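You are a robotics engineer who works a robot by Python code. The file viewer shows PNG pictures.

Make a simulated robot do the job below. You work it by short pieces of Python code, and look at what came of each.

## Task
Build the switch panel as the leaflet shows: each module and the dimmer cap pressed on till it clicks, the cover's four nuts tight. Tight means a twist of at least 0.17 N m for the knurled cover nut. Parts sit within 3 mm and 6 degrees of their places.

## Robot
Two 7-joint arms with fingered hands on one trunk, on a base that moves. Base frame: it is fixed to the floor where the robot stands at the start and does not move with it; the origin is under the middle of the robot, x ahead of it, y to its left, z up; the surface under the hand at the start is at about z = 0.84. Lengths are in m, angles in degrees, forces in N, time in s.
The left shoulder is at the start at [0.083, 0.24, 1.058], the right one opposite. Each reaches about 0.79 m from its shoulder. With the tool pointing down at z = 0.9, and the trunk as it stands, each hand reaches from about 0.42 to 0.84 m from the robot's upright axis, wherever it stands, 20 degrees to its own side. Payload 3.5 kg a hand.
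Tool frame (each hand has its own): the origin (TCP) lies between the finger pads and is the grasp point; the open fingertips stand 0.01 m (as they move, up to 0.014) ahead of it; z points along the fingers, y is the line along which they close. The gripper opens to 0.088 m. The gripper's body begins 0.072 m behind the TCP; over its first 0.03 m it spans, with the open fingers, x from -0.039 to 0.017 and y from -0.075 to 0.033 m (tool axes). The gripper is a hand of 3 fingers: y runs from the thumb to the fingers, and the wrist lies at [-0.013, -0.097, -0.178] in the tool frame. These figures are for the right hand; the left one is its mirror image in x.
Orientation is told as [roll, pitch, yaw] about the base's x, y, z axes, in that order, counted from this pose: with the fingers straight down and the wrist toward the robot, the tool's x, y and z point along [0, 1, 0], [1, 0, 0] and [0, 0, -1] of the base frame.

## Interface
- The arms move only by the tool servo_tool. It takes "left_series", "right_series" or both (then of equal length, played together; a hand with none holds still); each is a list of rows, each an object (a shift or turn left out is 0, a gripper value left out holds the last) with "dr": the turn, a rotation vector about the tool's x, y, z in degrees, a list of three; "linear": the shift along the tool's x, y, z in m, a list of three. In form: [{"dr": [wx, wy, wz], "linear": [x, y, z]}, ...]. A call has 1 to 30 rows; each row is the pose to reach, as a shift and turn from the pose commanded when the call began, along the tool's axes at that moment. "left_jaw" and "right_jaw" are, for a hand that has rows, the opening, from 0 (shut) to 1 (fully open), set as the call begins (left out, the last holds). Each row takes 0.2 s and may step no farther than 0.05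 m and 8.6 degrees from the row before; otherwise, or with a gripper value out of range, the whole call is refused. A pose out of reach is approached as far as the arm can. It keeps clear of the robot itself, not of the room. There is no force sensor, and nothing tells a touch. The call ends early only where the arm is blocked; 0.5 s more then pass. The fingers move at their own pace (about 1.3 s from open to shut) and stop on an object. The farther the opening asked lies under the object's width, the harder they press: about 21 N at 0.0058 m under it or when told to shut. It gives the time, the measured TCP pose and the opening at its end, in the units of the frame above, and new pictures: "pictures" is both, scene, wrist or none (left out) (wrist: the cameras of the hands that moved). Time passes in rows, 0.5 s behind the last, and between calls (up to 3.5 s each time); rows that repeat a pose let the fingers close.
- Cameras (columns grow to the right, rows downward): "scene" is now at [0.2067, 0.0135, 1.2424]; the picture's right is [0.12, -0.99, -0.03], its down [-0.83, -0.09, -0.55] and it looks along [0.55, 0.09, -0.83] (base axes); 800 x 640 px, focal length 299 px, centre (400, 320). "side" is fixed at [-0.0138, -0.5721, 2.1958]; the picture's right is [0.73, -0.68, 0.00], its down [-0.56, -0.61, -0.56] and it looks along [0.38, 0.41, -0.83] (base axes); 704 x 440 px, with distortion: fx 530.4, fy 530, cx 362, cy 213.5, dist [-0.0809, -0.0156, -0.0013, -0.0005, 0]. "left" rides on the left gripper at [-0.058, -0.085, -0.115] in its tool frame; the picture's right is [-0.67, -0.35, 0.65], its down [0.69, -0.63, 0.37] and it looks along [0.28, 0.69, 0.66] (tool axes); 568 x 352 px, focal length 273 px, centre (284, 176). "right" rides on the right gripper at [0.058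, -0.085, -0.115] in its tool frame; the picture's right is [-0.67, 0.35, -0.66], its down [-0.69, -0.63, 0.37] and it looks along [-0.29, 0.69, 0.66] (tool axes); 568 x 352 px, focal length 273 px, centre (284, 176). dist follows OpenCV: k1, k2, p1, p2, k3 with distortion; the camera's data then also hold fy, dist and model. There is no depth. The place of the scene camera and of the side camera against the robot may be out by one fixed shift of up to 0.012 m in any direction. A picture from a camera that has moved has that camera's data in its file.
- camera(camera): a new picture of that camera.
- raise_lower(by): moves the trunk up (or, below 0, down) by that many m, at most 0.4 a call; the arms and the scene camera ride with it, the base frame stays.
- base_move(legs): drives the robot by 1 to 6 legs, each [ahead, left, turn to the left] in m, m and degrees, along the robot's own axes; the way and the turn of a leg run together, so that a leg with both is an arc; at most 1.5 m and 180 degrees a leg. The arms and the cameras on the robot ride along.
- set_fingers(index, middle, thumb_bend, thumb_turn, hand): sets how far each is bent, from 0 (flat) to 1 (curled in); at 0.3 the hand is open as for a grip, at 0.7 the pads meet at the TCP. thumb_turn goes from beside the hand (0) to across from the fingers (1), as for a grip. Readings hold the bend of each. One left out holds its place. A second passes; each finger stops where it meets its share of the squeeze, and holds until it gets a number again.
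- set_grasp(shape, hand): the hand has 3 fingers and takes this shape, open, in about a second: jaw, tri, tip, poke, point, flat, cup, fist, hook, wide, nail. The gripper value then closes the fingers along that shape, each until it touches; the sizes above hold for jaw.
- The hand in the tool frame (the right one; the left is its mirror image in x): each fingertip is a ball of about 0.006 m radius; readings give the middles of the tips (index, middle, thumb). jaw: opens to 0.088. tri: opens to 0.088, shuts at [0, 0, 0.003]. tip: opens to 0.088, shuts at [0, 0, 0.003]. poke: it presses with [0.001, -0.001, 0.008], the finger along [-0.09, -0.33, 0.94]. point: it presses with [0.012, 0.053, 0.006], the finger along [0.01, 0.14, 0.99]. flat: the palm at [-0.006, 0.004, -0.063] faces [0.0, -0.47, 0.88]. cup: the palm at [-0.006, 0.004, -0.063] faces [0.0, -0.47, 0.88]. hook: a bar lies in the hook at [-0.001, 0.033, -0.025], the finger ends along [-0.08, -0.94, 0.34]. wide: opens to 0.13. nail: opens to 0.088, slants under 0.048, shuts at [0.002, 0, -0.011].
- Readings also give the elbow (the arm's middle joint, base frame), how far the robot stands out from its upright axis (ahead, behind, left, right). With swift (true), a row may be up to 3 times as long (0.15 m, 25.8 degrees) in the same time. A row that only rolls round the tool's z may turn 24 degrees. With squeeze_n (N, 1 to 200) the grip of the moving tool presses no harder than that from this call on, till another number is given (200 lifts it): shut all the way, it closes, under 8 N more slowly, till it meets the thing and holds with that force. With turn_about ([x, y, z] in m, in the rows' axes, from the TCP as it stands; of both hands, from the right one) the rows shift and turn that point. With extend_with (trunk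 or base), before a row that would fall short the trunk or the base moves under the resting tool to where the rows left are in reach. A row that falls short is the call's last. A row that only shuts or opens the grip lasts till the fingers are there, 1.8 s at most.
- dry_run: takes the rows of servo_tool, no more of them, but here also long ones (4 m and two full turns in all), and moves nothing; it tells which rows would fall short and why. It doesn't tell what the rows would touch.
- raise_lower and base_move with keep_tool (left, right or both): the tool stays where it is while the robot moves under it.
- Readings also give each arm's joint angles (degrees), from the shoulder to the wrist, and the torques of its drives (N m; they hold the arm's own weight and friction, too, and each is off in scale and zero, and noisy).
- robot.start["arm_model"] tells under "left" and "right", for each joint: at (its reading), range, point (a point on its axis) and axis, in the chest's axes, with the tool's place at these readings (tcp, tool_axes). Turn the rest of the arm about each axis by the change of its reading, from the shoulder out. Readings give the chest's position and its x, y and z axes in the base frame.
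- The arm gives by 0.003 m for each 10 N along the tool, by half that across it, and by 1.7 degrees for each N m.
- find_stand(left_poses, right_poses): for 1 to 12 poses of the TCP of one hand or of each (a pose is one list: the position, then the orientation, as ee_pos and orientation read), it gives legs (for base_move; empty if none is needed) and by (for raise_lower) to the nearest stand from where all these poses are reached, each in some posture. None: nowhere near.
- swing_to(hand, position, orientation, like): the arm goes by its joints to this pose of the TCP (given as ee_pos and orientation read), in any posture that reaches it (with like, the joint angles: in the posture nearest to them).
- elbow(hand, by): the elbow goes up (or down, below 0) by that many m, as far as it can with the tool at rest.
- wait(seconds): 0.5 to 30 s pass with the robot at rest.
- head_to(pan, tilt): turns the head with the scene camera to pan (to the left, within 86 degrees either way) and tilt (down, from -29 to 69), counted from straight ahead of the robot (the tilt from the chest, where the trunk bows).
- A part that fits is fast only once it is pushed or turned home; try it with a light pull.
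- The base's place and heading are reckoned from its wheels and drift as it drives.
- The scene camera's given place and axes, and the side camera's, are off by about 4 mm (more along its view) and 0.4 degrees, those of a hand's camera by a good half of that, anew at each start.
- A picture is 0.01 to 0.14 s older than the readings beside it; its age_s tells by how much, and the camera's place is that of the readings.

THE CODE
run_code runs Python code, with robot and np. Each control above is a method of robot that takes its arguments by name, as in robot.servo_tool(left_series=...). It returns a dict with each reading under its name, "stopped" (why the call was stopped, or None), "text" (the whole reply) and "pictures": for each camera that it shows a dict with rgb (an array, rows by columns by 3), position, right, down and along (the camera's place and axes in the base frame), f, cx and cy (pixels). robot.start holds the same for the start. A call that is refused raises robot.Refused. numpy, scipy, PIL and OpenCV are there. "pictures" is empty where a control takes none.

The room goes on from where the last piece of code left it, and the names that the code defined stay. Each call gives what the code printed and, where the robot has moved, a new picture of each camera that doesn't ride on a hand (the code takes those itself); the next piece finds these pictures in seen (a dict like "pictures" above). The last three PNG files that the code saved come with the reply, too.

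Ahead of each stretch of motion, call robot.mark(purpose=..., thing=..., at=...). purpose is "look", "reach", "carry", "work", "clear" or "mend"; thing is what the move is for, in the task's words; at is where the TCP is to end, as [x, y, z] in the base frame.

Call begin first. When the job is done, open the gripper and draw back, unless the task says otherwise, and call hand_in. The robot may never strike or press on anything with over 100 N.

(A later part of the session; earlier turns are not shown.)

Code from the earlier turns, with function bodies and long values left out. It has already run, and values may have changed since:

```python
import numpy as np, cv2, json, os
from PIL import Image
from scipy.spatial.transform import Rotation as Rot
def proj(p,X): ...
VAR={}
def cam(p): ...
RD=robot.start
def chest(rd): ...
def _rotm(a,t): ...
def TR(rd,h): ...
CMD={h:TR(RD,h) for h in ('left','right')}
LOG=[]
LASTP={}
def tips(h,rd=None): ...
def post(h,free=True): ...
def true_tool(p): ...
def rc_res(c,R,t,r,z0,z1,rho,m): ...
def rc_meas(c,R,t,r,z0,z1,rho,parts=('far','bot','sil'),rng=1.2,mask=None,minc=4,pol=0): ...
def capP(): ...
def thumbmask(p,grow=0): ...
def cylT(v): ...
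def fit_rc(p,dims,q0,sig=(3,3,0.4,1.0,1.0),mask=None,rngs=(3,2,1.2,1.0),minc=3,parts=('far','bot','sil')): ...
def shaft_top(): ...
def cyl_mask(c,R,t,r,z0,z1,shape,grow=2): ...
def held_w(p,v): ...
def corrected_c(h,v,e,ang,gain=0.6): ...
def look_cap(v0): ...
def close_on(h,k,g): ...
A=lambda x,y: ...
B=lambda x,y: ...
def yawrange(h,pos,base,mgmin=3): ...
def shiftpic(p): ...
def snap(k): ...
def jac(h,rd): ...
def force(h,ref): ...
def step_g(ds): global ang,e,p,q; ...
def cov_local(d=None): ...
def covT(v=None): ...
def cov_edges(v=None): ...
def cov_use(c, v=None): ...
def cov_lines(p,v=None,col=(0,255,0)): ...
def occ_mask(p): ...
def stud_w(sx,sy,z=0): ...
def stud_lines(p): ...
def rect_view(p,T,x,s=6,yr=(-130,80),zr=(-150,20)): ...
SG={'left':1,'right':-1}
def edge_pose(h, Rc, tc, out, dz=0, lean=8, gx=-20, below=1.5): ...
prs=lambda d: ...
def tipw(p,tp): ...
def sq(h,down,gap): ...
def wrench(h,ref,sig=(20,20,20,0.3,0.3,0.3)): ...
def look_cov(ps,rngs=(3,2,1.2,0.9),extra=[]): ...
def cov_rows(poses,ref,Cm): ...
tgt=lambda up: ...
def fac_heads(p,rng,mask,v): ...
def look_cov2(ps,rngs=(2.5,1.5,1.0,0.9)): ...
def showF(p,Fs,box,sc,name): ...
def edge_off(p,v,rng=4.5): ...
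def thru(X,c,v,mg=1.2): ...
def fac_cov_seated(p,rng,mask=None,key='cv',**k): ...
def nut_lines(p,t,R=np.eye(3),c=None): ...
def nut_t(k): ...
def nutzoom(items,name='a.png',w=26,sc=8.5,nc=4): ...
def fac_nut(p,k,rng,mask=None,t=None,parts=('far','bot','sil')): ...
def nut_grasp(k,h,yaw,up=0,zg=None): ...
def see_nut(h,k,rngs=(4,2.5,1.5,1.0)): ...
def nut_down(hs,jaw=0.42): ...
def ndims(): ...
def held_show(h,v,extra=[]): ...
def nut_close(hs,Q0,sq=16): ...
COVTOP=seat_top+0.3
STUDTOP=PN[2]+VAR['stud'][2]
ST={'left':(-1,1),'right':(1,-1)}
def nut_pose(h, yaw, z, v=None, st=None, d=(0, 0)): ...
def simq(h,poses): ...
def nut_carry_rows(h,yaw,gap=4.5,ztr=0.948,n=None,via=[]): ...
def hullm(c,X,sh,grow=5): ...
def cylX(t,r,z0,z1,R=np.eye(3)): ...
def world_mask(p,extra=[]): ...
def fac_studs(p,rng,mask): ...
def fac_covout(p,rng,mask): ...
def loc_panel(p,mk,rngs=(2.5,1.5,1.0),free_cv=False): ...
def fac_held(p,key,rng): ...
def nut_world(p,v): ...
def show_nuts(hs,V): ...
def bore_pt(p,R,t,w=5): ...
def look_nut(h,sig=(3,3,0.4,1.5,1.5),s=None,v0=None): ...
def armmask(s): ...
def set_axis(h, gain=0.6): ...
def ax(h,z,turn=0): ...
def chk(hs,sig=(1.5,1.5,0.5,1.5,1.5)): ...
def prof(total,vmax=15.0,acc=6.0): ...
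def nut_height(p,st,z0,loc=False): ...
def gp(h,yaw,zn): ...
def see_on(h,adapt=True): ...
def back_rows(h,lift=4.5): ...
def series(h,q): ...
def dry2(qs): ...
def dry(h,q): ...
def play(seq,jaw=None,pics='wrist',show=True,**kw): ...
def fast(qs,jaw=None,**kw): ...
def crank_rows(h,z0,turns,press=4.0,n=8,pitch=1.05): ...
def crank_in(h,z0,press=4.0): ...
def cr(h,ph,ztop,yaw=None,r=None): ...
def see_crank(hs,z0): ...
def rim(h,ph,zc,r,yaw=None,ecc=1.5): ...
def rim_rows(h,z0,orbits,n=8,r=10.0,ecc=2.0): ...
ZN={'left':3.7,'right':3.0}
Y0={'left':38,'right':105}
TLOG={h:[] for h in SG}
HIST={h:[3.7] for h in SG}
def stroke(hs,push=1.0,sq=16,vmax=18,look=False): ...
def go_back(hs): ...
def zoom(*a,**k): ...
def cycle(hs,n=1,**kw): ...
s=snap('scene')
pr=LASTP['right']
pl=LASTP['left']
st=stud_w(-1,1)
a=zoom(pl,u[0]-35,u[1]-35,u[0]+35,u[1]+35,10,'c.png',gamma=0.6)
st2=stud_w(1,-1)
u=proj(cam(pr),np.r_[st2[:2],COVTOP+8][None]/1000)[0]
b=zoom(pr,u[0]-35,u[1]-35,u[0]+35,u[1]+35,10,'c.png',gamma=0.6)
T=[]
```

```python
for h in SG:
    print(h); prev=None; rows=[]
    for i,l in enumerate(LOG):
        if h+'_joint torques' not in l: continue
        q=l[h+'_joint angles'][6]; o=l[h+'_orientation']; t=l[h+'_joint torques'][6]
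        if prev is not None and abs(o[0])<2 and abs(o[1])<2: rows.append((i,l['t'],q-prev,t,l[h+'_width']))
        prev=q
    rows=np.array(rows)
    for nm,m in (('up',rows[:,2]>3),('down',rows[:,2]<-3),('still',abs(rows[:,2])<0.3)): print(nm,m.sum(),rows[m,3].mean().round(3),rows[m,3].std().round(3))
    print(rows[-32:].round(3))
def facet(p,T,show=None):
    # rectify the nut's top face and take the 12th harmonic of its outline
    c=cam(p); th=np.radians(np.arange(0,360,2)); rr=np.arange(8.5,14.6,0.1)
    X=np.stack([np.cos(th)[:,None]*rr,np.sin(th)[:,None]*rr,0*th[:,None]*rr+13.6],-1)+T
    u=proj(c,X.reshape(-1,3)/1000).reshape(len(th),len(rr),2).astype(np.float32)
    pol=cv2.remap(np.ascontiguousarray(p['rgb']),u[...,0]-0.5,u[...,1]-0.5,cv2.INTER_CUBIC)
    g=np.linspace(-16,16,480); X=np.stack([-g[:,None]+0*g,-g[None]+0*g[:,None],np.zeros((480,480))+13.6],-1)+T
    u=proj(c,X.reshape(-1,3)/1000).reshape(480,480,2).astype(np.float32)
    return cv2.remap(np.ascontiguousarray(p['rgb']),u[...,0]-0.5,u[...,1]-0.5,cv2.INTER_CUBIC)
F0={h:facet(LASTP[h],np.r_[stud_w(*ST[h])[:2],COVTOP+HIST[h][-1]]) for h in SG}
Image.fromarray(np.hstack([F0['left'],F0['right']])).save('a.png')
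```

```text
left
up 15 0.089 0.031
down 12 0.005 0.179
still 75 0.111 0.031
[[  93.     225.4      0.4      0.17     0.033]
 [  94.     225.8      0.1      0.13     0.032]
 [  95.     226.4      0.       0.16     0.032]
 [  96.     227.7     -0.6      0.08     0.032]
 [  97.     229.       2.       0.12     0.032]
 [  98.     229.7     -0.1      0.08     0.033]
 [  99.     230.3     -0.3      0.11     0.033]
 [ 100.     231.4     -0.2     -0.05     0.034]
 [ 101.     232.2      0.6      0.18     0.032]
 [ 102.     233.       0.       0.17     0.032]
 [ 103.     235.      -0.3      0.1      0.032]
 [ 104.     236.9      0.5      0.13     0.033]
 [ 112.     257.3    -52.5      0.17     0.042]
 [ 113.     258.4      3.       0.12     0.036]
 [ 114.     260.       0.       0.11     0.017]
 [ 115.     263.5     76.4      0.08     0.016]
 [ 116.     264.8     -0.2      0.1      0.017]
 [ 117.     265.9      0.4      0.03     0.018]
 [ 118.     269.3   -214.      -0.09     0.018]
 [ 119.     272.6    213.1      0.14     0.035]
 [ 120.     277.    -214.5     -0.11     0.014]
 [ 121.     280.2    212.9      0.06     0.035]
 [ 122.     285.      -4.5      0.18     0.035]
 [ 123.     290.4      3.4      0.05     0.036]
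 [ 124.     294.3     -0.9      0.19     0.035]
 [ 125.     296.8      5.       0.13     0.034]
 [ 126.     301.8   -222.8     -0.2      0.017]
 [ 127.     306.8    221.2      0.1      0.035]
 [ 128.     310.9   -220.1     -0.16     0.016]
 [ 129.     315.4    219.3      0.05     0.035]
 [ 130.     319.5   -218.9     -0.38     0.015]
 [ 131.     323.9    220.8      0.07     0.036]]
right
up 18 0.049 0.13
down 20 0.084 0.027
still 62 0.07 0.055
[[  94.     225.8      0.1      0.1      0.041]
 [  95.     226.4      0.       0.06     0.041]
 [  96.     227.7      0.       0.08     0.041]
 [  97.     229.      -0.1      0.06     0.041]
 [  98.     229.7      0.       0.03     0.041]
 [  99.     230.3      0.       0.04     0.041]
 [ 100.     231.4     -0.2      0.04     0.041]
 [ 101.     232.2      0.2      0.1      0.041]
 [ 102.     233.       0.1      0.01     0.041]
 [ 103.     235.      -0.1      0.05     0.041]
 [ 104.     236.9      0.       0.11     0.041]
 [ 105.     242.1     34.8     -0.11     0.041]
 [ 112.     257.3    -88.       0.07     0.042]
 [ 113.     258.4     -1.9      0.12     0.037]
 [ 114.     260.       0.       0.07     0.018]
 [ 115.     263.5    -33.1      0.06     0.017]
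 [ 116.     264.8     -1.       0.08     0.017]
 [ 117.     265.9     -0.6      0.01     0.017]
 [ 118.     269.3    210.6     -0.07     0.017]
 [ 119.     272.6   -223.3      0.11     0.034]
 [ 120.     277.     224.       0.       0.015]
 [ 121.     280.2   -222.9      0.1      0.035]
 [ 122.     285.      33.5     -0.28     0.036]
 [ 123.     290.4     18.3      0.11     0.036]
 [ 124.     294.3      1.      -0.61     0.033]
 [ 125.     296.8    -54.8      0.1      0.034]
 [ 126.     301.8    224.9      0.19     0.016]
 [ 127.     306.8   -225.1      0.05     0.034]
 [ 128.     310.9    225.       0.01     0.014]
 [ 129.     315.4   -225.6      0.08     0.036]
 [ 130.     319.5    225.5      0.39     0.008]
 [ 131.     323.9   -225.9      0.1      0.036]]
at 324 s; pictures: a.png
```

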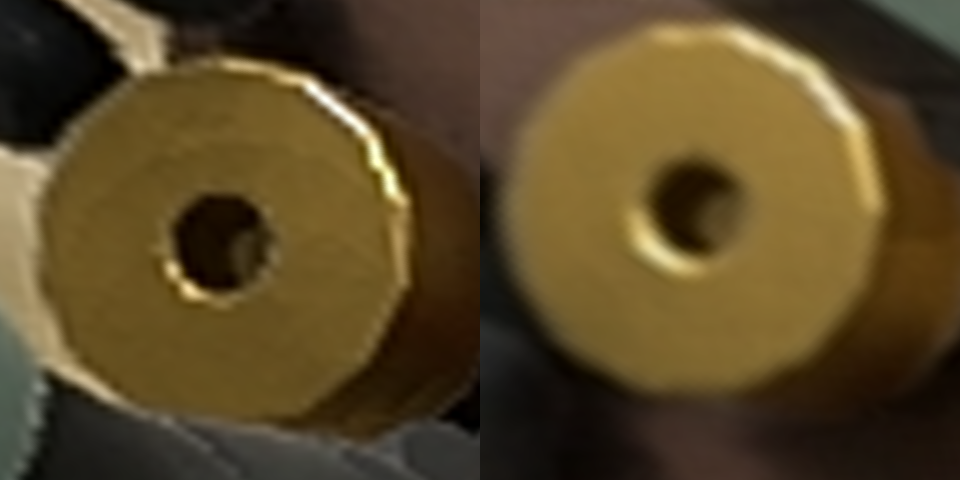

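```python
hs=['left','right']
def twist(hs,a0,a1,close=True,vmax=8):
    qs={h:([CMD[h]] if close else [])+[gp(h,Y0[h]-a0-a,ZN[h]) for a in prof(a1-a0,vmax,4)] for h in hs}
    robot.mark(purpose='work',thing='cover nut',at=list(qs[hs[-1]][-1][0]))
    fast(qs,jaw={h:0.0 for h in hs},squeeze_n=200,show=False); ims=[]
    for h in hs:
        t=np.array(RD[h+'_joint torques']); p_,R_=TR(RD,h); p=post(h,False)
        print(h,'t',RD['t'],'tau',t,'tips',tips(h).round(0).tolist(),RD[h+'_bend'],'err',((p_-CMD[h][0])*1000).round(1),np.degrees(Rot.from_matrix(R_@CMD[h][1].T).as_rotvec()).round(2))
        ims.append(facet(p,np.r_[stud_w(*ST[h])[:2],COVTOP+HIST[h][-1]]))
    Image.fromarray(np.vstack([np.hstack([F0[h] for h in hs]),np.hstack(ims)])).save('a.png')
for h in hs: ZN[h]=HIST[h][-1]
twist(hs,0,28)
Image.fromarray(np.hstack([zoom(LASTP[h],x0,150,x0+180,330,4,'b.png',gamma=0.7) for h,x0 in (('left',210),('right',180))])).save('b.png')
```

```text
left t 326.2 tau [11.1   4.36  4.03 -2.35 -0.46 -0.29  0.02] tips [[-6.0, 13.0, 4.0], [9.0, 13.0, 3.0], [-4.0, -13.0, 2.0]] [0.65, 0.64, 0.62, 0.99] err [-1.9 -0.   2.1] [ 0.03 -0.2   0.1 ]
right t 326.2 tau [11.38  7.15  6.55 -2.98 -0.64  1.   -0.01] tips [[7.0, 11.0, 3.0], [-9.0, 14.0, 3.0], [-5.0, -15.0, 1.0]] [0.66, 0.63, 0.6, 1.0] err [-1.3  1.6 -0.9] [0.34 0.13 0.2 ]
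at 326 s; pictures: scene, side, a.png, b.png
```

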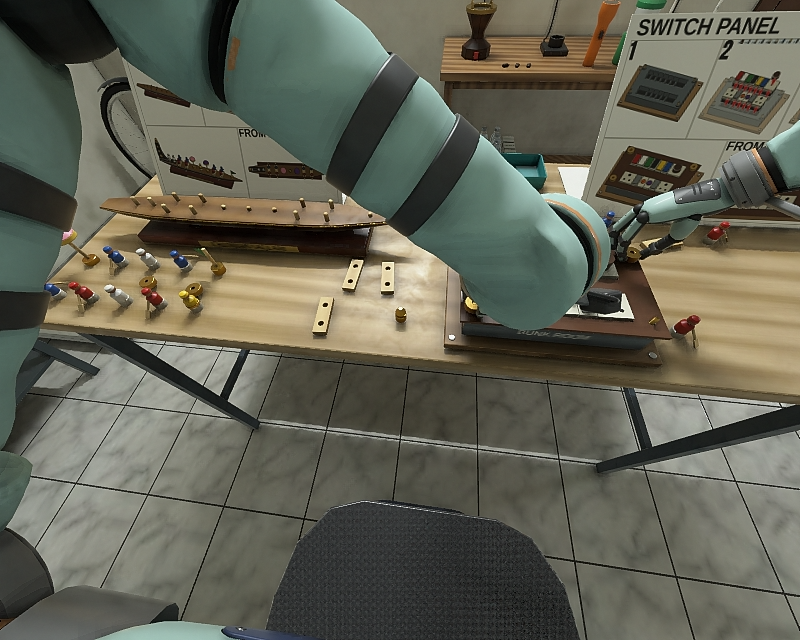

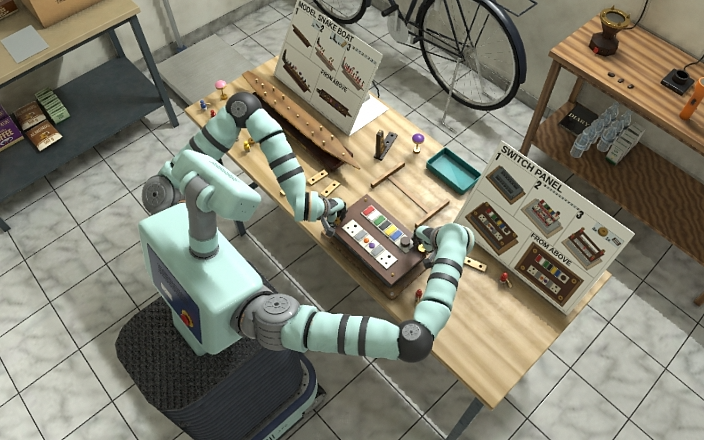

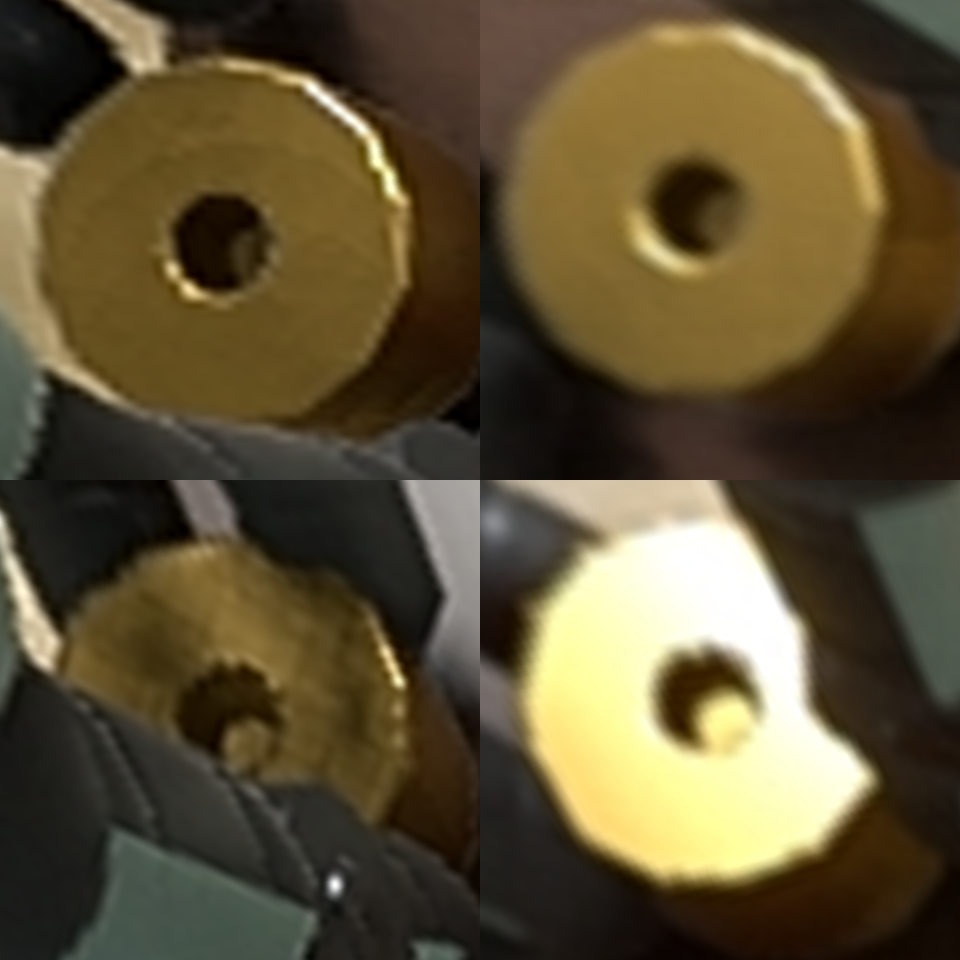

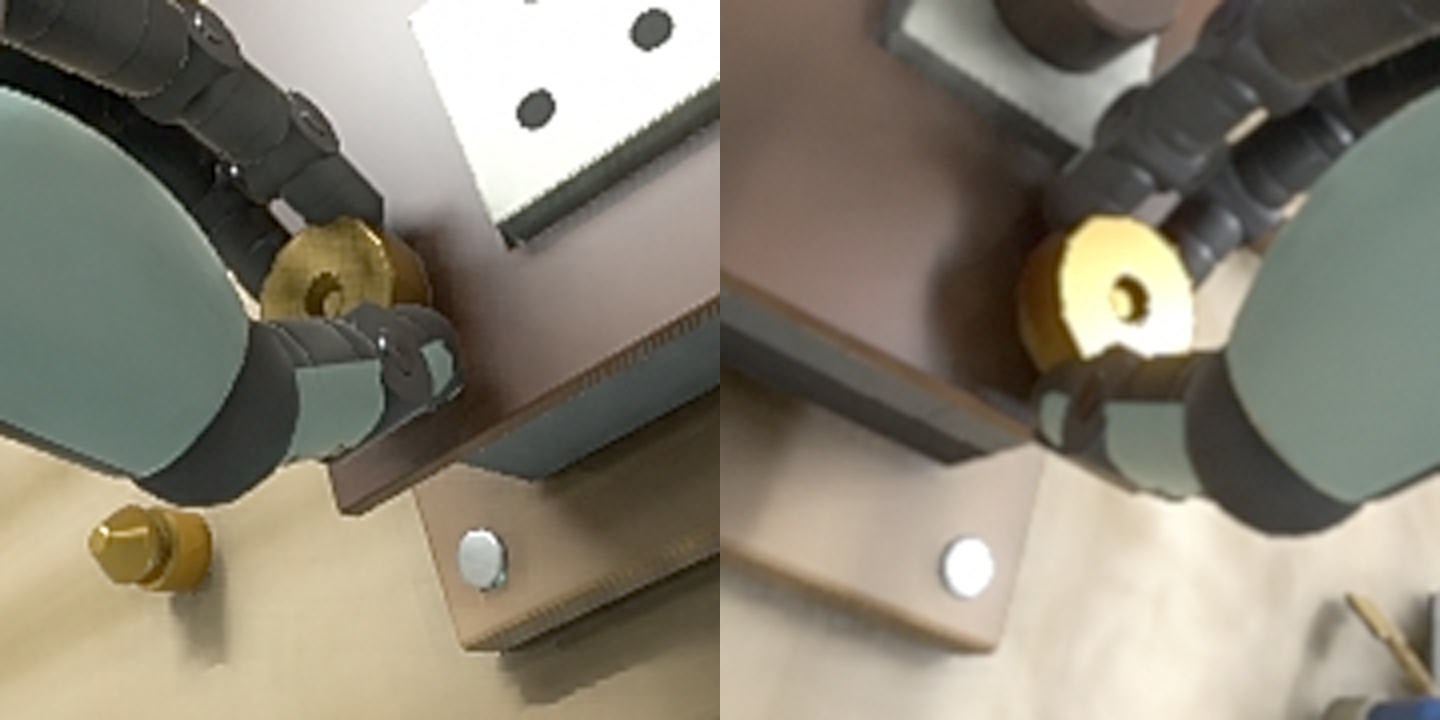

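```python
AM=robot.start['arm_model']
def links(h,rd):
    q=np.array(rd[h+'_joint angles']); J=AM[h]['joints'] if 'joints' in AM[h] else None
    return J
print(str(AM['left'])[:1500])
```

```text
{'at': [4.29, 100.25, 55.06, 119.22, 137.08, -114.89, 76.31], 'range': [[-66.0, 170.0], [-23.0, 147.0], [-147.0, 147.0], [2.0, 144.0], [-164.0, 164.0], [-164.0, 164.0], [-172.0, 172.0]], 'point': [[0.0364, 0.1714, 0.0008], [0.0378, 0.2388, 0.001], [0.0386, 0.3277, 0.0172], [0.0549, 0.5304, 0.0796], [0.1025, 0.4964, 0.1556], [0.1878, 0.3761, 0.2822], [0.2308, 0.3762, 0.2478]], 'axis': [[0.0013, -0.9549, -0.2969], [0.997, -0.0218, 0.0745], [-0.0081, -0.9837, -0.1797], [0.8615, 0.0844, -0.5007], [-0.4391, 0.6188, -0.6513], [-0.9163, -0.2045, -0.3445], [-0.7805, -0.0016, 0.6251]], 'slides': [False, False, False, False, False, False, False], 'tcp': [0.3257, 0.3638, 0.1338], 'tool_axes': [[-0.0003, 1.0, 0.0022], [0.969, -0.0002, 0.2472], [0.2472, 0.0022, -0.969]], '_a': array([[ 0.0013, -0.9549, -0.2969],
       [ 0.997 , -0.0218,  0.0745],
       [-0.0081, -0.9837, -0.1797],
       [ 0.8615,  0.0844, -0.5007],
       [-0.4391,  0.6188, -0.6513],
       [-0.9163, -0.2045, -0.3445],
       [-0.7805, -0.0016,  0.6251]]), '_p': array([[0.0364, 0.1714, 0.0008],
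       [0.0378, 0.2388, 0.001 ],
       [0.0386, 0.3277, 0.0172],
       [0.0549, 0.5304, 0.0796],
       [0.1025, 0.4964, 0.1556],
       [0.1878, 0.3761, 0.2822],
       [0.2308, 0.3762, 0.2478]])}
at 326 s; pictures: none, as the robot has not moved
```

```python
from scipy.optimize import least_squares
def greg(h,rd):
    m=AM[h]; q=np.array(rd[h+'_joint angles']); up=chest(rd)[1].T@[0,0,1.]; R=np.eye(3); axs=[]; Rs=[]
    for i in range(7):
        a=m['_a'][i]; axs.append(R@a); R=R@_rotm(a,np.radians(q[i]-m['at'][i])); Rs.append(R)
    A=np.zeros((7,21))
    for j in range(7):
        for k in range(j,7): A[j,3*k:3*k+3]=np.cross(up,axs[j])@Rs[k]
    return A
GM={}
def gfit(h):
    L=[l for l in LOG if h+'_joint torques' in l]; A=np.array([greg(h,l) for l in L]); T=np.array([l[h+'_joint torques'] for l in L]); Q=np.array([l[h+'_joint angles'] for l in L])
    dq=np.vstack([np.zeros(7),np.diff(Q,axis=0)]); S=np.tanh(dq/2.)
    sg=np.array([.35,.4,.3,.3,.1,.1,.04])
    def pred(x): return (A@x[:21])*(1+x[21:28])+x[28:35]+S*x[35:42]
    f=lambda x: np.r_[((pred(x)-T)/sg).ravel(),x[21:28]/0.04,x[:21]/20,x[28:35]/0.5]
    x=least_squares(f,np.zeros(42)).x
    for i in range(2): x=least_squares(f,x,loss='cauchy',f_scale=1.5).x
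    r=T-pred(x); print(h,'mad',(1.48*np.median(abs(r),axis=0)).round(3),'scale',x[21:28].round(3),'zero',x[28:35].round(2),'fric',x[35:].round(3)); GM[h]=x
    return r
def grav(h,rd): x=GM[h]; return (greg(h,rd)@x[:21])*(1+x[21:28])+x[28:35]
def wr(h,rd,sig=(20,20,20,0.3,0.3,0.5),cov=False):
    J=jac(h,rd); d=(np.array(rd[h+'_joint torques'])-grav(h,rd))/(1+GM[h][21:28]); s=np.array([.3,.3,.25,.25,.1,.1,.035])
    A=J.T/s[:,None]; C=np.linalg.inv(A.T@A+np.diag(1/np.array(sig)**2)); w=C@(A.T@(d/s))
    return (w,np.sqrt(np.diag(C))) if cov else w
for h in SG:
    r=gfit(h)
    for i in list(range(112,len(LOG))):
        l=LOG[i]; w,c=wr(h,l,cov=True); print(i,l['t'],'%.0f'%l[h+'_orientation'][2],l[h+'_width'],w[:3].round(1),w[3:].round(2),c[3:].round(2))
```

```text
left mad [0.285 0.562 0.262 0.265 0.057 0.063 0.038] scale [-0.002 -0.012  0.012  0.    -0.012  0.016 -0.743] zero [-0.82 -0.32 -0.46 -0.49 -0.05  0.17  0.1 ] fric [-0.121 -0.046 -0.093  0.023  0.016 -0.055 -0.012]
112 257.3 -0 0.0421 [ 0.5 -1.6 -1.2] [ 0.26 -0.12  0.39] [0.21 0.21 0.13]
113 258.4 -0 0.0357 [-0.2  0.  -0.2] [-0.01 -0.05  0.01] [0.21 0.21 0.13]
114 260.0 -0 0.0166 [-1.6  0.7  1.8] [-0.08 -0.13 -0.07] [0.21 0.21 0.13]
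115 263.5 30 0.0162 [0.2 1.4 0.6] [-0.25  0.14 -0.27] [0.2  0.14 0.12]
116 264.8 30 0.0166 [ 0.6 -0.1 -0.1] [0.14 0.02 0.02] [0.2  0.14 0.12]
117 265.9 30 0.0185 [-1.1  0.3 -3.9] [ 0.23  0.27 -0.07] [0.2  0.14 0.12]
118 269.3 -150 0.0181 [ 7.1 -1.8 -5.2] [-0.33  0.19 -0.53] [0.17 0.19 0.12]
119 272.6 30 0.0349 [-1.5 -0.7  0.8] [ 0.22 -0.22  0.2 ] [0.2  0.15 0.12]
120 277.0 -150 0.0144 [ 4.4 -3.2 -5.4] [-0.52  0.04 -0.48] [0.17 0.19 0.12]
121 280.2 30 0.0351 [ 0.9 -0.6 -0.8] [ 0.22  0.21 -0.09] [0.2  0.15 0.12]
122 285.0 30 0.0351 [  2.   -4.3 -16.3] [ 0.13 -0.27  0.25] [0.19 0.15 0.12]
123 290.4 30 0.0357 [1.3 3.1 1.1] [-0.13  0.34 -0.24] [0.2  0.15 0.12]
124 294.3 29 0.0351 [2.6 2.9 0.2] [ 0.01 -0.35  0.22] [0.19 0.15 0.12]
125 296.8 38 0.0339 [-1.5 -0.1  0.3] [ 0.06 -0.22  0.04] [0.2  0.14 0.12]
126 301.8 -155 0.0169 [ 7.9 -8.6 -3.6] [-0.44  0.4  -0.84] [0.17 0.19 0.12]
127 306.8 38 0.0347 [0.7 0.6 0.1] [-0.1   0.16 -0.08] [0.2  0.15 0.12]
128 310.9 -155 0.0161 [ 8.4 -4.3 -2.8] [-0.63  0.03 -0.51] [0.17 0.19 0.12]
129 315.4 38 0.0354 [1.5 0.3 0.8] [-0.04  0.44 -0.2 ] [0.2  0.15 0.12]
130 319.5 -155 0.0146 [  9.5 -10.   -2.6] [-1.1   0.18 -1.12] [0.17 0.19 0.12]
131 323.9 38 0.0361 [-0.1  0.6 -0.4] [-0.07  0.06 -0.24] [0.2  0.15 0.12]
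132 326.2 10 0.0161 [-0.8  1.1  2.3] [-0.    0.15 -0.42] [0.19 0.16 0.12]
right mad [0.537 0.627 0.274 0.275 0.07  0.068 0.041] scale [-0.002  0.036  0.001 -0.027  0.008 -0.012 -0.001] zero [-0.19 -0.5  -0.18 -0.01 -0.19 -0.12  0.06] fric [-0.081 -0.131 -0.009  0.041 -0.009 -0.013  0.   ]
112 257.3 25 0.0423 [-2.2  0.1 -0.1] [ 0.   -0.35 -0.09] [0.18 0.23 0.13]
113 258.4 25 0.0372 [-2.1  0.1  1.2] [-0.05 -0.15 -0.1 ] [0.19 0.22 0.14]
114 260.0 25 0.0181 [-0.5 -0.1  1. ] [-0.   -0.08 -0.01] [0.19 0.22 0.14]
115 263.5 100 0.0172 [ 0.1 -0.1  0.1] [ 0.11 -0.08 -0.05] [0.13 0.23 0.13]
116 264.8 100 0.0167 [ 0.5 -1.   0.3] [-0.04  0.06  0.02] [0.13 0.23 0.13]
117 265.9 100 0.0168 [ 2.7  0.5 -6.7] [-0.06  0.39  0.21] [0.13 0.23 0.13]
118 269.3 -80 0.0166 [-2.1 -0.4 -4.1] [-0.15  0.19 -0.09] [0.15 0.19 0.12]
119 272.6 100 0.0336 [-0.4 -0.1  0.4] [-0.05 -0.11 -0.11] [0.13 0.23 0.13]
120 277.0 -80 0.0153 [-1.3  1.5 -3.3] [-0.02  0.09 -0.05] [0.15 0.19 0.12]
121 280.2 100 0.0351 [ 1.3 -0.   0.3] [-0.05  0.12  0.01] [0.13 0.23 0.13]
122 285.0 59 0.0356 [  5.7   1.  -13.4] [ 0.33 -0.33  0.12] [0.15 0.22 0.13]
123 290.4 45 0.0362 [2.1 1.5 0.4] [-0.08  0.36  0.13] [0.16 0.21 0.13]
124 294.3 44 0.0332 [16.7 -7.6 -0. ] [-0.17 -0.21  0.12] [0.16 0.21 0.13]
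125 296.8 105 0.0341 [ 0.5  0.6 -0.1] [-0.14  0.07  0.02] [0.13 0.23 0.13]
126 301.8 -88 0.016 [ 2.8 -1.4 -0.3] [-0.03  0.1  -0.09] [0.15 0.2  0.12]
127 306.8 105 0.0341 [1.9 0.1 0.3] [-0.02  0.34  0.21] [0.13 0.23 0.13]
128 310.9 -88 0.0144 [-5.1 -1.1  2.7] [-0.11  0.09 -0.12] [0.15 0.2  0.12]
129 315.4 105 0.0358 [ 1.1  0.4 -0.3] [-0.02  0.21  0.11] [0.13 0.23 0.13]
130 319.5 -88 0.0079 [9.8 9.3 0.9] [ 0.23 -0.26  0.09] [0.15 0.2  0.12]
131 323.9 105 0.0361 [-1.4  0.2 -2.2] [ 0.04 -0.12 -0.1 ] [0.13 0.23 0.13]
132 326.2 77 0.0145 [ 6.4 -2.8  0.3] [ 0.13 -0.25 -0.32] [0.15 0.21 0.13]
at 326 s; pictures: none, as the robot has not moved
```

```python
def gfit(h):
    L=[l for l in LOG if h+'_joint torques' in l]; A=np.array([greg(h,l) for l in L]); T=np.array([l[h+'_joint torques'] for l in L])
    sg=np.array([.35,.5,.27,.27,.06,.06,.035]); W=np.ones(len(L))
    def pred(x): return (A@x[:21])*(1+x[21:28])+x[28:35]
    x=np.zeros(35)
    for i in range(8):
        x=least_squares(lambda x: np.r_[((pred(x)-T)/sg*W[:,None]).ravel(),x[21:28]/0.03,x[:21]/20,x[28:35]/0.5],x).x
        r=T-pred(x); W=1/np.sqrt(1+(np.mean((r/sg)**2,axis=1)/1.5)**2)
    print(h,'mad',(1.48*np.median(abs(r),axis=0)).round(3),'scale',x[21:28].round(3),'zero',x[28:35].round(2)); GM[h]=x
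    return r
def wr(h,rd,sig=(20,20,20,0.12,0.12,0.5),cov=False,ref=None):
    J=jac(h,rd); d=(np.array(rd[h+'_joint torques'])-(grav(h,rd) if ref is None else ref)); s=np.array([.4,.55,.27,.27,.065,.065,.038])
    A=J.T/s[:,None]; C=np.linalg.inv(A.T@A+np.diag(1/np.array(sig)**2)); w=C@(A.T@(d/s))
    return (w,np.sqrt(np.diag(C))) if cov else w
for h in SG:
    r=gfit(h)
    for i in list(range(112,len(LOG))):
        l=LOG[i]; w,c=wr(h,l,cov=True); R=TR(l,h)[1]; print(i,'%4.0f'%l[h+'_orientation'][2],'Ftool',(R.T@w[:3]).round(1),'M',w[3:].round(2),c[5].round(2),tips(h,l).round(1).tolist(),l[h+'_bend'][3])
```

```text
left mad [0.289 0.583 0.243 0.265 0.063 0.069 0.033] scale [-0.014  0.009  0.004 -0.    -0.014  0.015 -0.   ] zero [-0.55 -0.54 -0.36 -0.45 -0.08  0.03  0.07]
112   -0 Ftool [0.  0.2 0.6] M [ 0.04 -0.03  0.1 ] 0.08 [[-4.7, 27.3, 2.3], [9.3, 26.0, 2.6], [0.1, -28.0, 3.1]] 1.0
113   -0 Ftool [-0.1  0.2  0.4] M [-0.   -0.01  0.01] 0.08 [[-5.7, 23.9, 2.7], [9.1, 23.6, 3.1], [-0.2, -24.9, 2.6]] 1.0
114   -0 Ftool [ 0.  -0.6 -1.3] M [-0.   -0.04 -0.01] 0.08 [[-6.1, 13.9, 2.9], [9.2, 15.0, 2.2], [0.5, -14.6, 1.7]] 1.0
115   30 Ftool [ 0.  -0.  -0.1] M [-0.04 -0.01 -0.07] 0.08 [[-5.3, 12.6, 3.2], [10.4, 15.0, 3.5], [0.2, -15.2, 3.6]] 1.0
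116   30 Ftool [0.1 0.7 0. ] M [0.03 0.01 0.  ] 0.08 [[-5.3, 12.6, 3.2], [10.4, 15.0, 3.5], [0.1, -15.1, 2.0]] 1.0
117   30 Ftool [ 1.8 -0.9  4.1] M [0.03 0.03 0.06] 0.08 [[-5.3, 12.6, 3.2], [9.0, 14.9, 2.1], [0.0, -13.2, 1.7]] 1.0
118 -150 Ftool [ 3.3 -4.3  4.2] M [ 0.02  0.   -0.05] 0.07 [[-4.4, 14.4, 3.2], [8.8, 15.6, 3.4], [0.2, -13.4, 2.7]] 1.0
119   30 Ftool [ 0.7 -0.8 -1.2] M [ 0.03 -0.03  0.07] 0.07 [[-5.7, 23.1, 2.8], [10.1, 22.6, 2.6], [-0.3, -24.8, 3.7]] 1.0
120 -150 Ftool [ 4.1 -1.6  4.1] M [ 0.01 -0.06 -0.06] 0.07 [[-5.7, 13.2, 3.5], [9.2, 14.8, 2.5], [-1.4, -14.3, 1.8]] 1.0
121   30 Ftool [-0.1  0.3  0.7] M [ 0.04  0.03 -0.02] 0.07 [[-4.5, 24.6, 2.7], [8.9, 23.6, 4.9], [-0.2, -23.8, 1.9]] 1.0
122   30 Ftool [-4.6  0.5 15.9] M [ 0.02 -0.02  0.06] 0.07 [[-4.5, 24.6, 2.7], [8.9, 23.6, 4.9], [-7.1, -23.1, 2.1]] 0.95
123   30 Ftool [ 1.6  1.7 -0.3] M [-0.02  0.05 -0.03] 0.07 [[-4.5, 24.6, 2.7], [8.9, 23.6, 4.9], [-0.8, -26.4, 3.4]] 0.99
124   29 Ftool [ 0.9  4.4 -0.5] M [ 0.   -0.05  0.05] 0.07 [[-4.5, 24.6, 2.7], [8.9, 23.6, 4.9], [-11.8, -24.6, 2.5]] 0.93
125   38 Ftool [ 0.4 -0.6 -0.3] M [ 0.   -0.06  0.01] 0.07 [[-4.5, 24.6, 2.7], [8.9, 23.6, 4.9], [0.5, -24.8, 3.5]] 1.0
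126 -155 Ftool [ 7.7 -1.9  1.7] M [ 0.03  0.03 -0.1 ] 0.07 [[-5.4, 15.2, 2.6], [8.5, 15.2, 2.9], [-0.8, -14.4, 2.1]] 1.0
127   38 Ftool [-0.2  0.3  0.4] M [-0.01  0.03 -0.01] 0.07 [[-5.2, 24.1, 2.8], [9.2, 23.3, 3.7], [0.3, -25.0, 1.7]] 1.0
128 -155 Ftool [ 6.7 -4.8  1.7] M [ 0.02 -0.07 -0.01] 0.07 [[-5.7, 13.8, 3.5], [9.0, 15.0, 3.9], [-0.6, -14.0, 1.7]] 1.0
129   38 Ftool [-0.3  0.4 -0.3] M [ 0.01  0.07 -0.04] 0.07 [[-5.0, 24.2, 4.2], [8.6, 23.4, 2.7], [-0.1, -23.6, 2.1]] 1.0
130 -155 Ftool [10.6 -2.   0.2] M [ 0.02 -0.06 -0.19] 0.07 [[-7.9, 10.3, 2.9], [10.1, 11.8, 1.8], [-5.1, -11.2, 1.3]] 0.99
131   38 Ftool [ 0.  -0.   0.7] M [-0.01 -0.05 -0.08] 0.07 [[-5.5, 22.4, 2.8], [9.2, 23.1, 2.5], [-0.2, -24.1, 2.4]] 1.0
132   10 Ftool [ 0.6 -0.9 -1.7] M [-0.02 -0.05 -0.13] 0.08 [[-6.3, 12.6, 3.5], [8.7, 12.9, 3.1], [-4.1, -13.4, 1.7]] 0.99
right mad [0.544 0.624 0.246 0.303 0.069 0.056 0.043] scale [ 0.003  0.014  0.001 -0.022  0.007 -0.003 -0.   ] zero [-0.13 -0.22  0.11 -0.02 -0.07 -0.06  0.04]
112   25 Ftool [0.2 0.3 0.7] M [-0.02 -0.06 -0.02] 0.08 [[4.6, 26.6, 3.2], [-8.1, 26.7, 3.2], [0.8, -29.3, 2.9]] 1.0
113   25 Ftool [ 0.4 -1.  -0.9] M [-0.04 -0.03 -0.07] 0.08 [[5.0, 23.6, 3.1], [-9.0, 23.9, 2.8], [0.4, -24.7, 1.5]] 1.0
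114   25 Ftool [-0.2  0.1 -0.7] M [-0.02 -0.02 -0.  ] 0.08 [[4.7, 13.9, 3.2], [-8.3, 14.4, 2.9], [1.2, -15.5, 1.9]] 1.0
115  100 Ftool [-0.5  0.1 -0.4] M [ 0.04 -0.01 -0.  ] 0.08 [[4.9, 12.3, 3.0], [-9.2, 14.2, 3.7], [-0.7, -15.5, 2.1]] 1.0
116  100 Ftool [ 0.  -1.1 -0.4] M [-0.01  0.01  0.01] 0.08 [[5.0, 13.7, 3.2], [-9.4, 13.0, 3.1], [1.0, -16.4, 2.0]] 1.0
117  100 Ftool [-0.8  0.1  6.8] M [0.01 0.07 0.06] 0.08 [[5.1, 12.5, 2.4], [-9.4, 13.0, 3.1], [1.0, -16.4, 2.0]] 1.0
118  -80 Ftool [-3.4  0.5  4. ] M [-0.04  0.05 -0.02] 0.08 [[5.1, 12.5, 2.4], [-8.9, 14.0, 3.3], [1.2, -14.9, 0.7]] 1.0
119  100 Ftool [-0.3 -0.  -0.1] M [-0.03 -0.02 -0.05] 0.07 [[4.6, 23.5, 4.9], [-9.0, 23.5, 3.6], [-0.6, -24.2, 3.2]] 1.0
120  -80 Ftool [-1.6 -1.6  3.6] M [-0.02  0.03 -0.04] 0.08 [[6.2, 14.2, 4.5], [-10.4, 12.9, 3.0], [1.4, -13.8, 2.3]] 1.0
121  100 Ftool [-0.7 -0.2 -0.2] M [-0.01  0.02 -0.03] 0.07 [[6.1, 23.1, 4.6], [-9.2, 23.1, 3.0], [1.1, -24.1, 2.0]] 1.0
122   59 Ftool [-5.4  5.9 13.4] M [ 0.06 -0.05  0.18] 0.08 [[6.1, 23.1, 4.6], [-9.2, 23.1, 3.0], [7.4, -23.6, 2.1]] 0.96
123   45 Ftool [ 0.4  1.1 -0.2] M [0.01 0.08 0.04] 0.08 [[6.1, 23.1, 4.6], [-9.2, 23.1, 3.0], [-0.7, -27.4, 2.1]] 1.0
124   44 Ftool [-17.9   7.3   0.4] M [-0.12 -0.09  0.19] 0.08 [[6.1, 23.1, 4.6], [-9.2, 23.1, 3.0], [9.4, -19.5, 1.3]] 0.96
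125  105 Ftool [-0.2  0.3  0.3] M [-0.05  0.01 -0.  ] 0.07 [[6.1, 23.1, 4.6], [-9.2, 23.1, 3.0], [0.3, -23.5, 2.9]] 1.0
126  -88 Ftool [2.1 1.6 0.4] M [-0.03  0.03 -0.06] 0.07 [[4.3, 14.9, 3.1], [-9.6, 14.5, 3.3], [-1.0, -13.7, 1.9]] 1.0
127  105 Ftool [-0.1 -0.3 -0.5] M [0.03 0.06 0.08] 0.07 [[5.2, 23.8, 4.0], [-9.1, 23.1, 3.3], [-0.3, -23.7, 3.5]] 1.0
128  -88 Ftool [-5.6  1.3 -2.5] M [-0.03  0.02 -0.1 ] 0.07 [[5.5, 14.6, 3.7], [-9.9, 14.5, 2.7], [0.4, -13.8, 2.6]] 1.0
129  105 Ftool [0.  0.1 0. ] M [-0.    0.03  0.04] 0.07 [[5.3, 23.6, 2.3], [-8.7, 22.1, 3.1], [0.0, -25.1, 1.9]] 1.0
130  -88 Ftool [11.4 -9.9  0.3] M [-0.   -0.06 -0.04] 0.07 [[4.8, 10.4, 2.8], [-9.3, 8.3, 2.2], [-10.4, -1.0, -3.0]] 1.0
131  105 Ftool [0.5 0.7 2.4] M [ 0.   -0.01 -0.03] 0.07 [[4.0, 23.0, 4.0], [-9.8, 22.6, 3.6], [0.3, -25.0, 2.4]] 1.0
132   77 Ftool [-8.  -0.3 -0.2] M [ 0.01 -0.05 -0.22] 0.08 [[7.1, 11.1, 3.0], [-8.6, 14.1, 3.1], [-5.4, -15.1, 0.8]] 1.0
at 326 s; pictures: none, as the robot has not moved
```

```python
def wt(h,rds,ref=None,sig=(20,20,20,0.12,0.04,0.5)):
    # wrench of the hand on the nut, in tool axes, about the fingertips' level
    rds=rds if isinstance(rds,list) else [rds]; rd=rds[-1]; n=len(rds)
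    J=jac(h,rd); R=TR(rd,h)[1]; r=R@[0,0,0.003]; Jv=J[:3]+np.cross(J[3:].T,r).T; Jt=np.vstack([R.T@Jv,R.T@J[3:]])
    d=np.mean([np.array(x[h+'_joint torques'])-grav(h,x) for x in rds],axis=0)-(0 if ref is None else ref)
    s=np.sqrt(np.array([.3,.5,.2,.2,.04,.04,.012])**2+np.array([.2,.2,.15,.15,.05,.05,.035])**2/n)
    A=Jt.T/s[:,None]; C=np.linalg.inv(A.T@A+np.diag(1/np.array(sig)**2)); w=C@(A.T@(d/s))
    return w,np.sqrt(np.diag(C)),(d-Jt.T@w)
for h in SG:
    for i in list(range(113,len(LOG))):
        l=LOG[i]; w,c,res=wt(h,l); print(i,'%4.0f'%l[h+'_orientation'][2],'F',w[:3].round(1),'M',w[3:].round(2),c.round(2)[[0,5]],res.round(2))
print(tips('left'),tips('right'))
for h in SG:
    p=LASTP[h]; R,t=true_tool(p); print(h,'nut in hand',(R.T@(np.r_[stud_w(*ST[h])[:2],COVTOP+HIST[h][-1]+9]-t)).round(1), nut_height(p,ST[h],ZN[h],loc=True)[:3])
```

```text
113   -0 F [-0.1  0.2  0.4] M [-0.01 -0.   -0.01] [0.41 0.05] [-0.17  0.08  0.05  0.03 -0.01  0.    0.  ]
114   -0 F [ 0.  -0.6 -1.2] M [-0.04 -0.    0.01] [0.41 0.05] [-0.2   0.33 -0.01  0.1  -0.02  0.01  0.  ]
115   30 F [-0.2 -0.  -0. ] M [ 0.01 -0.01  0.05] [0.48 0.05] [-0.18  0.55  0.08  0.17 -0.01  0.    0.  ]
116   30 F [ 0.2  0.7 -0. ] M [-0.    0.    0.01] [0.48 0.05] [ 0.2  -0.38 -0.09 -0.11  0.01  0.   -0.  ]
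117   30 F [ 1.9 -0.9  4.1] M [ 0.02  0.01 -0.04] [0.48 0.05] [ 0.42 -0.47 -0.2  -0.21  0.02  0.02 -0.01]
118 -150 F [ 3.2 -4.3  4.2] M [ 0.01 -0.    0.03] [0.53 0.05] [ 0.32 -0.1  -0.21 -0.1   0.01  0.   -0.  ]
119   30 F [ 0.7 -0.7 -1.2] M [-0.04  0.   -0.06] [0.47 0.05] [ 0.32 -0.66 -0.14 -0.03  0.   -0.    0.  ]
120 -150 F [ 4.1 -1.6  4.1] M [0.05 0.   0.06] [0.52 0.05] [-0.3  -0.09  0.28  0.21 -0.03 -0.01  0.01]
121   30 F [0.1 0.3 0.7] M [0.02 0.01 0.04] [0.47 0.05] [ 0.05 -0.42 -0.03 -0.23  0.02 -0.   -0.01]
122   30 F [-4.5  0.5 16. ] M [-0.03  0.   -0.05] [0.47 0.05] [-0.1  -0.28  0.05 -0.02  0.   -0.01  0.  ]
123   30 F [ 1.6  1.7 -0.3] M [0.05 0.   0.03] [0.47 0.05] [ 0.12  0.34 -0.08 -0.06  0.01  0.02 -0.01]
124   29 F [ 0.8  4.4 -0.4] M [-0.04 -0.   -0.06] [0.47 0.05] [ 0.11 -0.23 -0.04  0.11 -0.01 -0.    0.01]
125   38 F [ 0.3 -0.7 -0.4] M [-0.05 -0.01 -0.03] [0.46 0.05] [ 0.42 -0.45 -0.16  0.17 -0.01  0.01  0.01]
126 -155 F [ 7.4 -1.9  1.7] M [-0.01 -0.01  0.07] [0.52 0.05] [-0.02 -0.77  0.05 -0.24  0.01 -0.02  0.01]
127   38 F [-0.1  0.4  0.4] M [0.03 0.   0.01] [0.45 0.05] [-0.15  0.27  0.05 -0.06  0.01 -0.   -0.  ]
128 -155 F [ 6.6 -4.7  1.7] M [0.07 0.   0.01] [0.52 0.05] [ 0.17  0.19 -0.03  0.22 -0.02  0.01  0.  ]
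129   38 F [-0.   0.4 -0.2] M [0.06 0.01 0.07] [0.45 0.05] [-0.4   0.33  0.13 -0.27  0.02 -0.01 -0.01]
130 -155 F [10.4 -2.   0.2] M [0.07 0.   0.18] [0.52 0.05] [ 0.12  0.03  0.02  0.18 -0.02  0.    0.  ]
131   38 F [-0.1 -0.1  0.8] M [-0.04 -0.01  0.06] [0.45 0.05] [-0.07  0.06  0.07  0.18 -0.02 -0.01  0.01]
132   10 F [ 0.5 -0.9 -1.7] M [-0.05 -0.    0.11] [0.47 0.05] [ 0.34 -0.05 -0.18  0.21 -0.02  0.01  0.01]
113   25 F [ 0.2 -0.9 -0.8] M [-0.01 -0.01  0.04] [0.4  0.05] [-0.15  0.37  0.04  0.24 -0.04  0.01  0.01]
114   25 F [-0.3  0.1 -0.7] M [-0.01 -0.   -0.01] [0.4  0.05] [-0.1   0.22  0.02  0.12 -0.02  0.01  0.  ]
115  100 F [-0.6  0.1 -0.4] M [-0.04 -0.   -0.  ] [0.55 0.05] [-0.25  0.11  0.12  0.01  0.    0.01 -0.  ]
116  100 F [ 0.1 -1.1 -0.4] M [ 0.01  0.   -0.  ] [0.54 0.05] [ 0.09 -0.15 -0.02 -0.03 -0.   -0.01  0.  ]
117  100 F [-0.5  0.1  6.8] M [-0.02  0.01 -0.02] [0.54 0.05] [ 0.55 -0.56 -0.33 -0.4   0.03 -0.02  0.  ]
118  -80 F [-3.6  0.6  4. ] M [-0.02 -0.01 -0.  ] [0.49 0.05] [-0.08 -0.87 -0.01 -0.29  0.02 -0.02 -0.  ]
119  100 F [-0.4 -0.  -0.1] M [ 0.04 -0.    0.05] [0.49 0.05] [ 0.22  0.21 -0.13  0.13 -0.01  0.01  0.  ]
120  -80 F [-1.7 -1.6  3.5] M [-0.01 -0.    0.03] [0.49 0.05] [ 0.08 -0.6  -0.09 -0.18  0.01 -0.   -0.  ]
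121  100 F [-0.6 -0.2 -0.2] M [0.01 0.   0.04] [0.5  0.05] [ 0.33 -0.24 -0.22 -0.11  0.01 -0.01  0.  ]
122   59 F [-5.3  5.8 13.4] M [-0.08 -0.   -0.18] [0.41 0.05] [-0.74  0.61  0.33  0.11  0.    0.02 -0.01]
123   45 F [ 0.6  1.  -0.2] M [ 0.05  0.01 -0.  ] [0.38 0.05] [ 0.51 -0.69 -0.25 -0.37  0.05 -0.02 -0.  ]
124   44 F [-18.2   7.3   0.4] M [ 0.04 -0.02 -0.24] [0.38 0.05] [ 0.07  0.13  0.11  0.52 -0.09 -0.    0.02]
125  105 F [-0.1  0.3  0.3] M [0.06 0.   0.02] [0.51 0.05] [ 0.29 -0.29 -0.11  0.01 -0.01 -0.01  0.01]
126  -88 F [2.  1.6 0.4] M [-0.03 -0.    0.05] [0.47 0.05] [-0.2  -0.44  0.08 -0.17  0.01 -0.02 -0.  ]
127  105 F [ 0.2 -0.3 -0.5] M [-0.04  0.01 -0.06] [0.51 0.05] [ 0.23 -0.74 -0.18 -0.38  0.03 -0.02  0.  ]
128  -88 F [-5.6  1.3 -2.5] M [-0.03 -0.    0.1 ] [0.46 0.05] [ 0.11 -0.8  -0.15 -0.12  0.01 -0.   -0.  ]
129  105 F [0.2 0.1 0. ] M [-0.01  0.   -0.02] [0.5  0.05] [-0.37 -0.73  0.34 -0.2   0.   -0.03  0.01]
130  -88 F [11.4 -9.8  0.2] M [-0.01  0.01  0.05] [0.46 0.05] [ 0.45 -0.1  -0.26  0.29 -0.02  0.03  0.  ]
131  105 F [0.5 0.7 2.4] M [ 0.   -0.    0.02] [0.5  0.05] [-0.04  0.24  0.01  0.08 -0.    0.01 -0.  ]
132   77 F [-8.1 -0.3 -0.2] M [-0.02 -0.01  0.21] [0.45 0.05] [-0.39  0.58  0.21  0.24 -0.02  0.02 -0.  ]
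[[ -6.3  12.6   3.5]
 [  8.7  12.9   3.1]
 [ -4.1 -13.4   1.7]] [[  7.1  11.1   3. ]
 [ -8.6  14.1   3.1]
 [ -5.4 -15.1   0.8]]
left nut in hand [ 0.2 -0.  -3.1] (np.float64(2.29), 0.0, array([  1.2,   0.6, -12.5]))
right nut in hand [-0.5 -2.  -2.9] (np.float64(1.5), 0.64, array([  0.2,  -3. , -11.5]))
at 326 s; pictures: none, as the robot has not moved
```

```python
twist(hs,28,41,close=False)
for h in hs: print(h,[x.round(2) for x in wt(h,LOG[-1])])
Image.fromarray(np.hstack([zoom(LASTP[h],x0,150,x0+180,330,4,'b.png',gamma=0.7) for h,x0 in (('left',210),('right',180))])).save('b.png')
```

```text
left t 327.3 tau [10.71  4.44  3.44 -2.06 -0.33 -0.68 -0.13] tips [[-6.0, 13.0, 4.0], [9.0, 12.0, 4.0], [-6.0, -13.0, 2.0]] [0.64, 0.65, 0.63, 0.98] err [-1.6 -0.1  1.9] [-0.31 -0.18  0.3 ]
right t 327.3 tau [ 8.56  3.14  4.27  3.14  2.01 -1.04  0.53] tips [[-0.0, 15.0, 2.0], [-9.0, 11.0, 2.0], [-2.0, -15.0, 2.0]] [0.62, 0.66, 0.61, 1.0] err [ 2.9  1.1 -1.7] [ 0.41 -0.53  0.1 ]
left [array([ 3.41, -0.49, -1.75, -0.03,  0.  ,  0.18]), array([0.47, 0.61, 0.79, 0.1 , 0.04, 0.05]), array([ 0.14, -0.12, -0.08,  0.09, -0.01,  0.  ,  0.  ])]
right [array([14.01, -3.42, -0.92, -0.02,  0.01,  0.04]), array([0.42, 0.69, 0.62, 0.1 , 0.04, 0.05]), array([-0.04, -0.57,  0.  , -0.35,  0.04, -0.02, -0.  ])]
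at 327 s; pictures: scene, side, a.png, b.png
```

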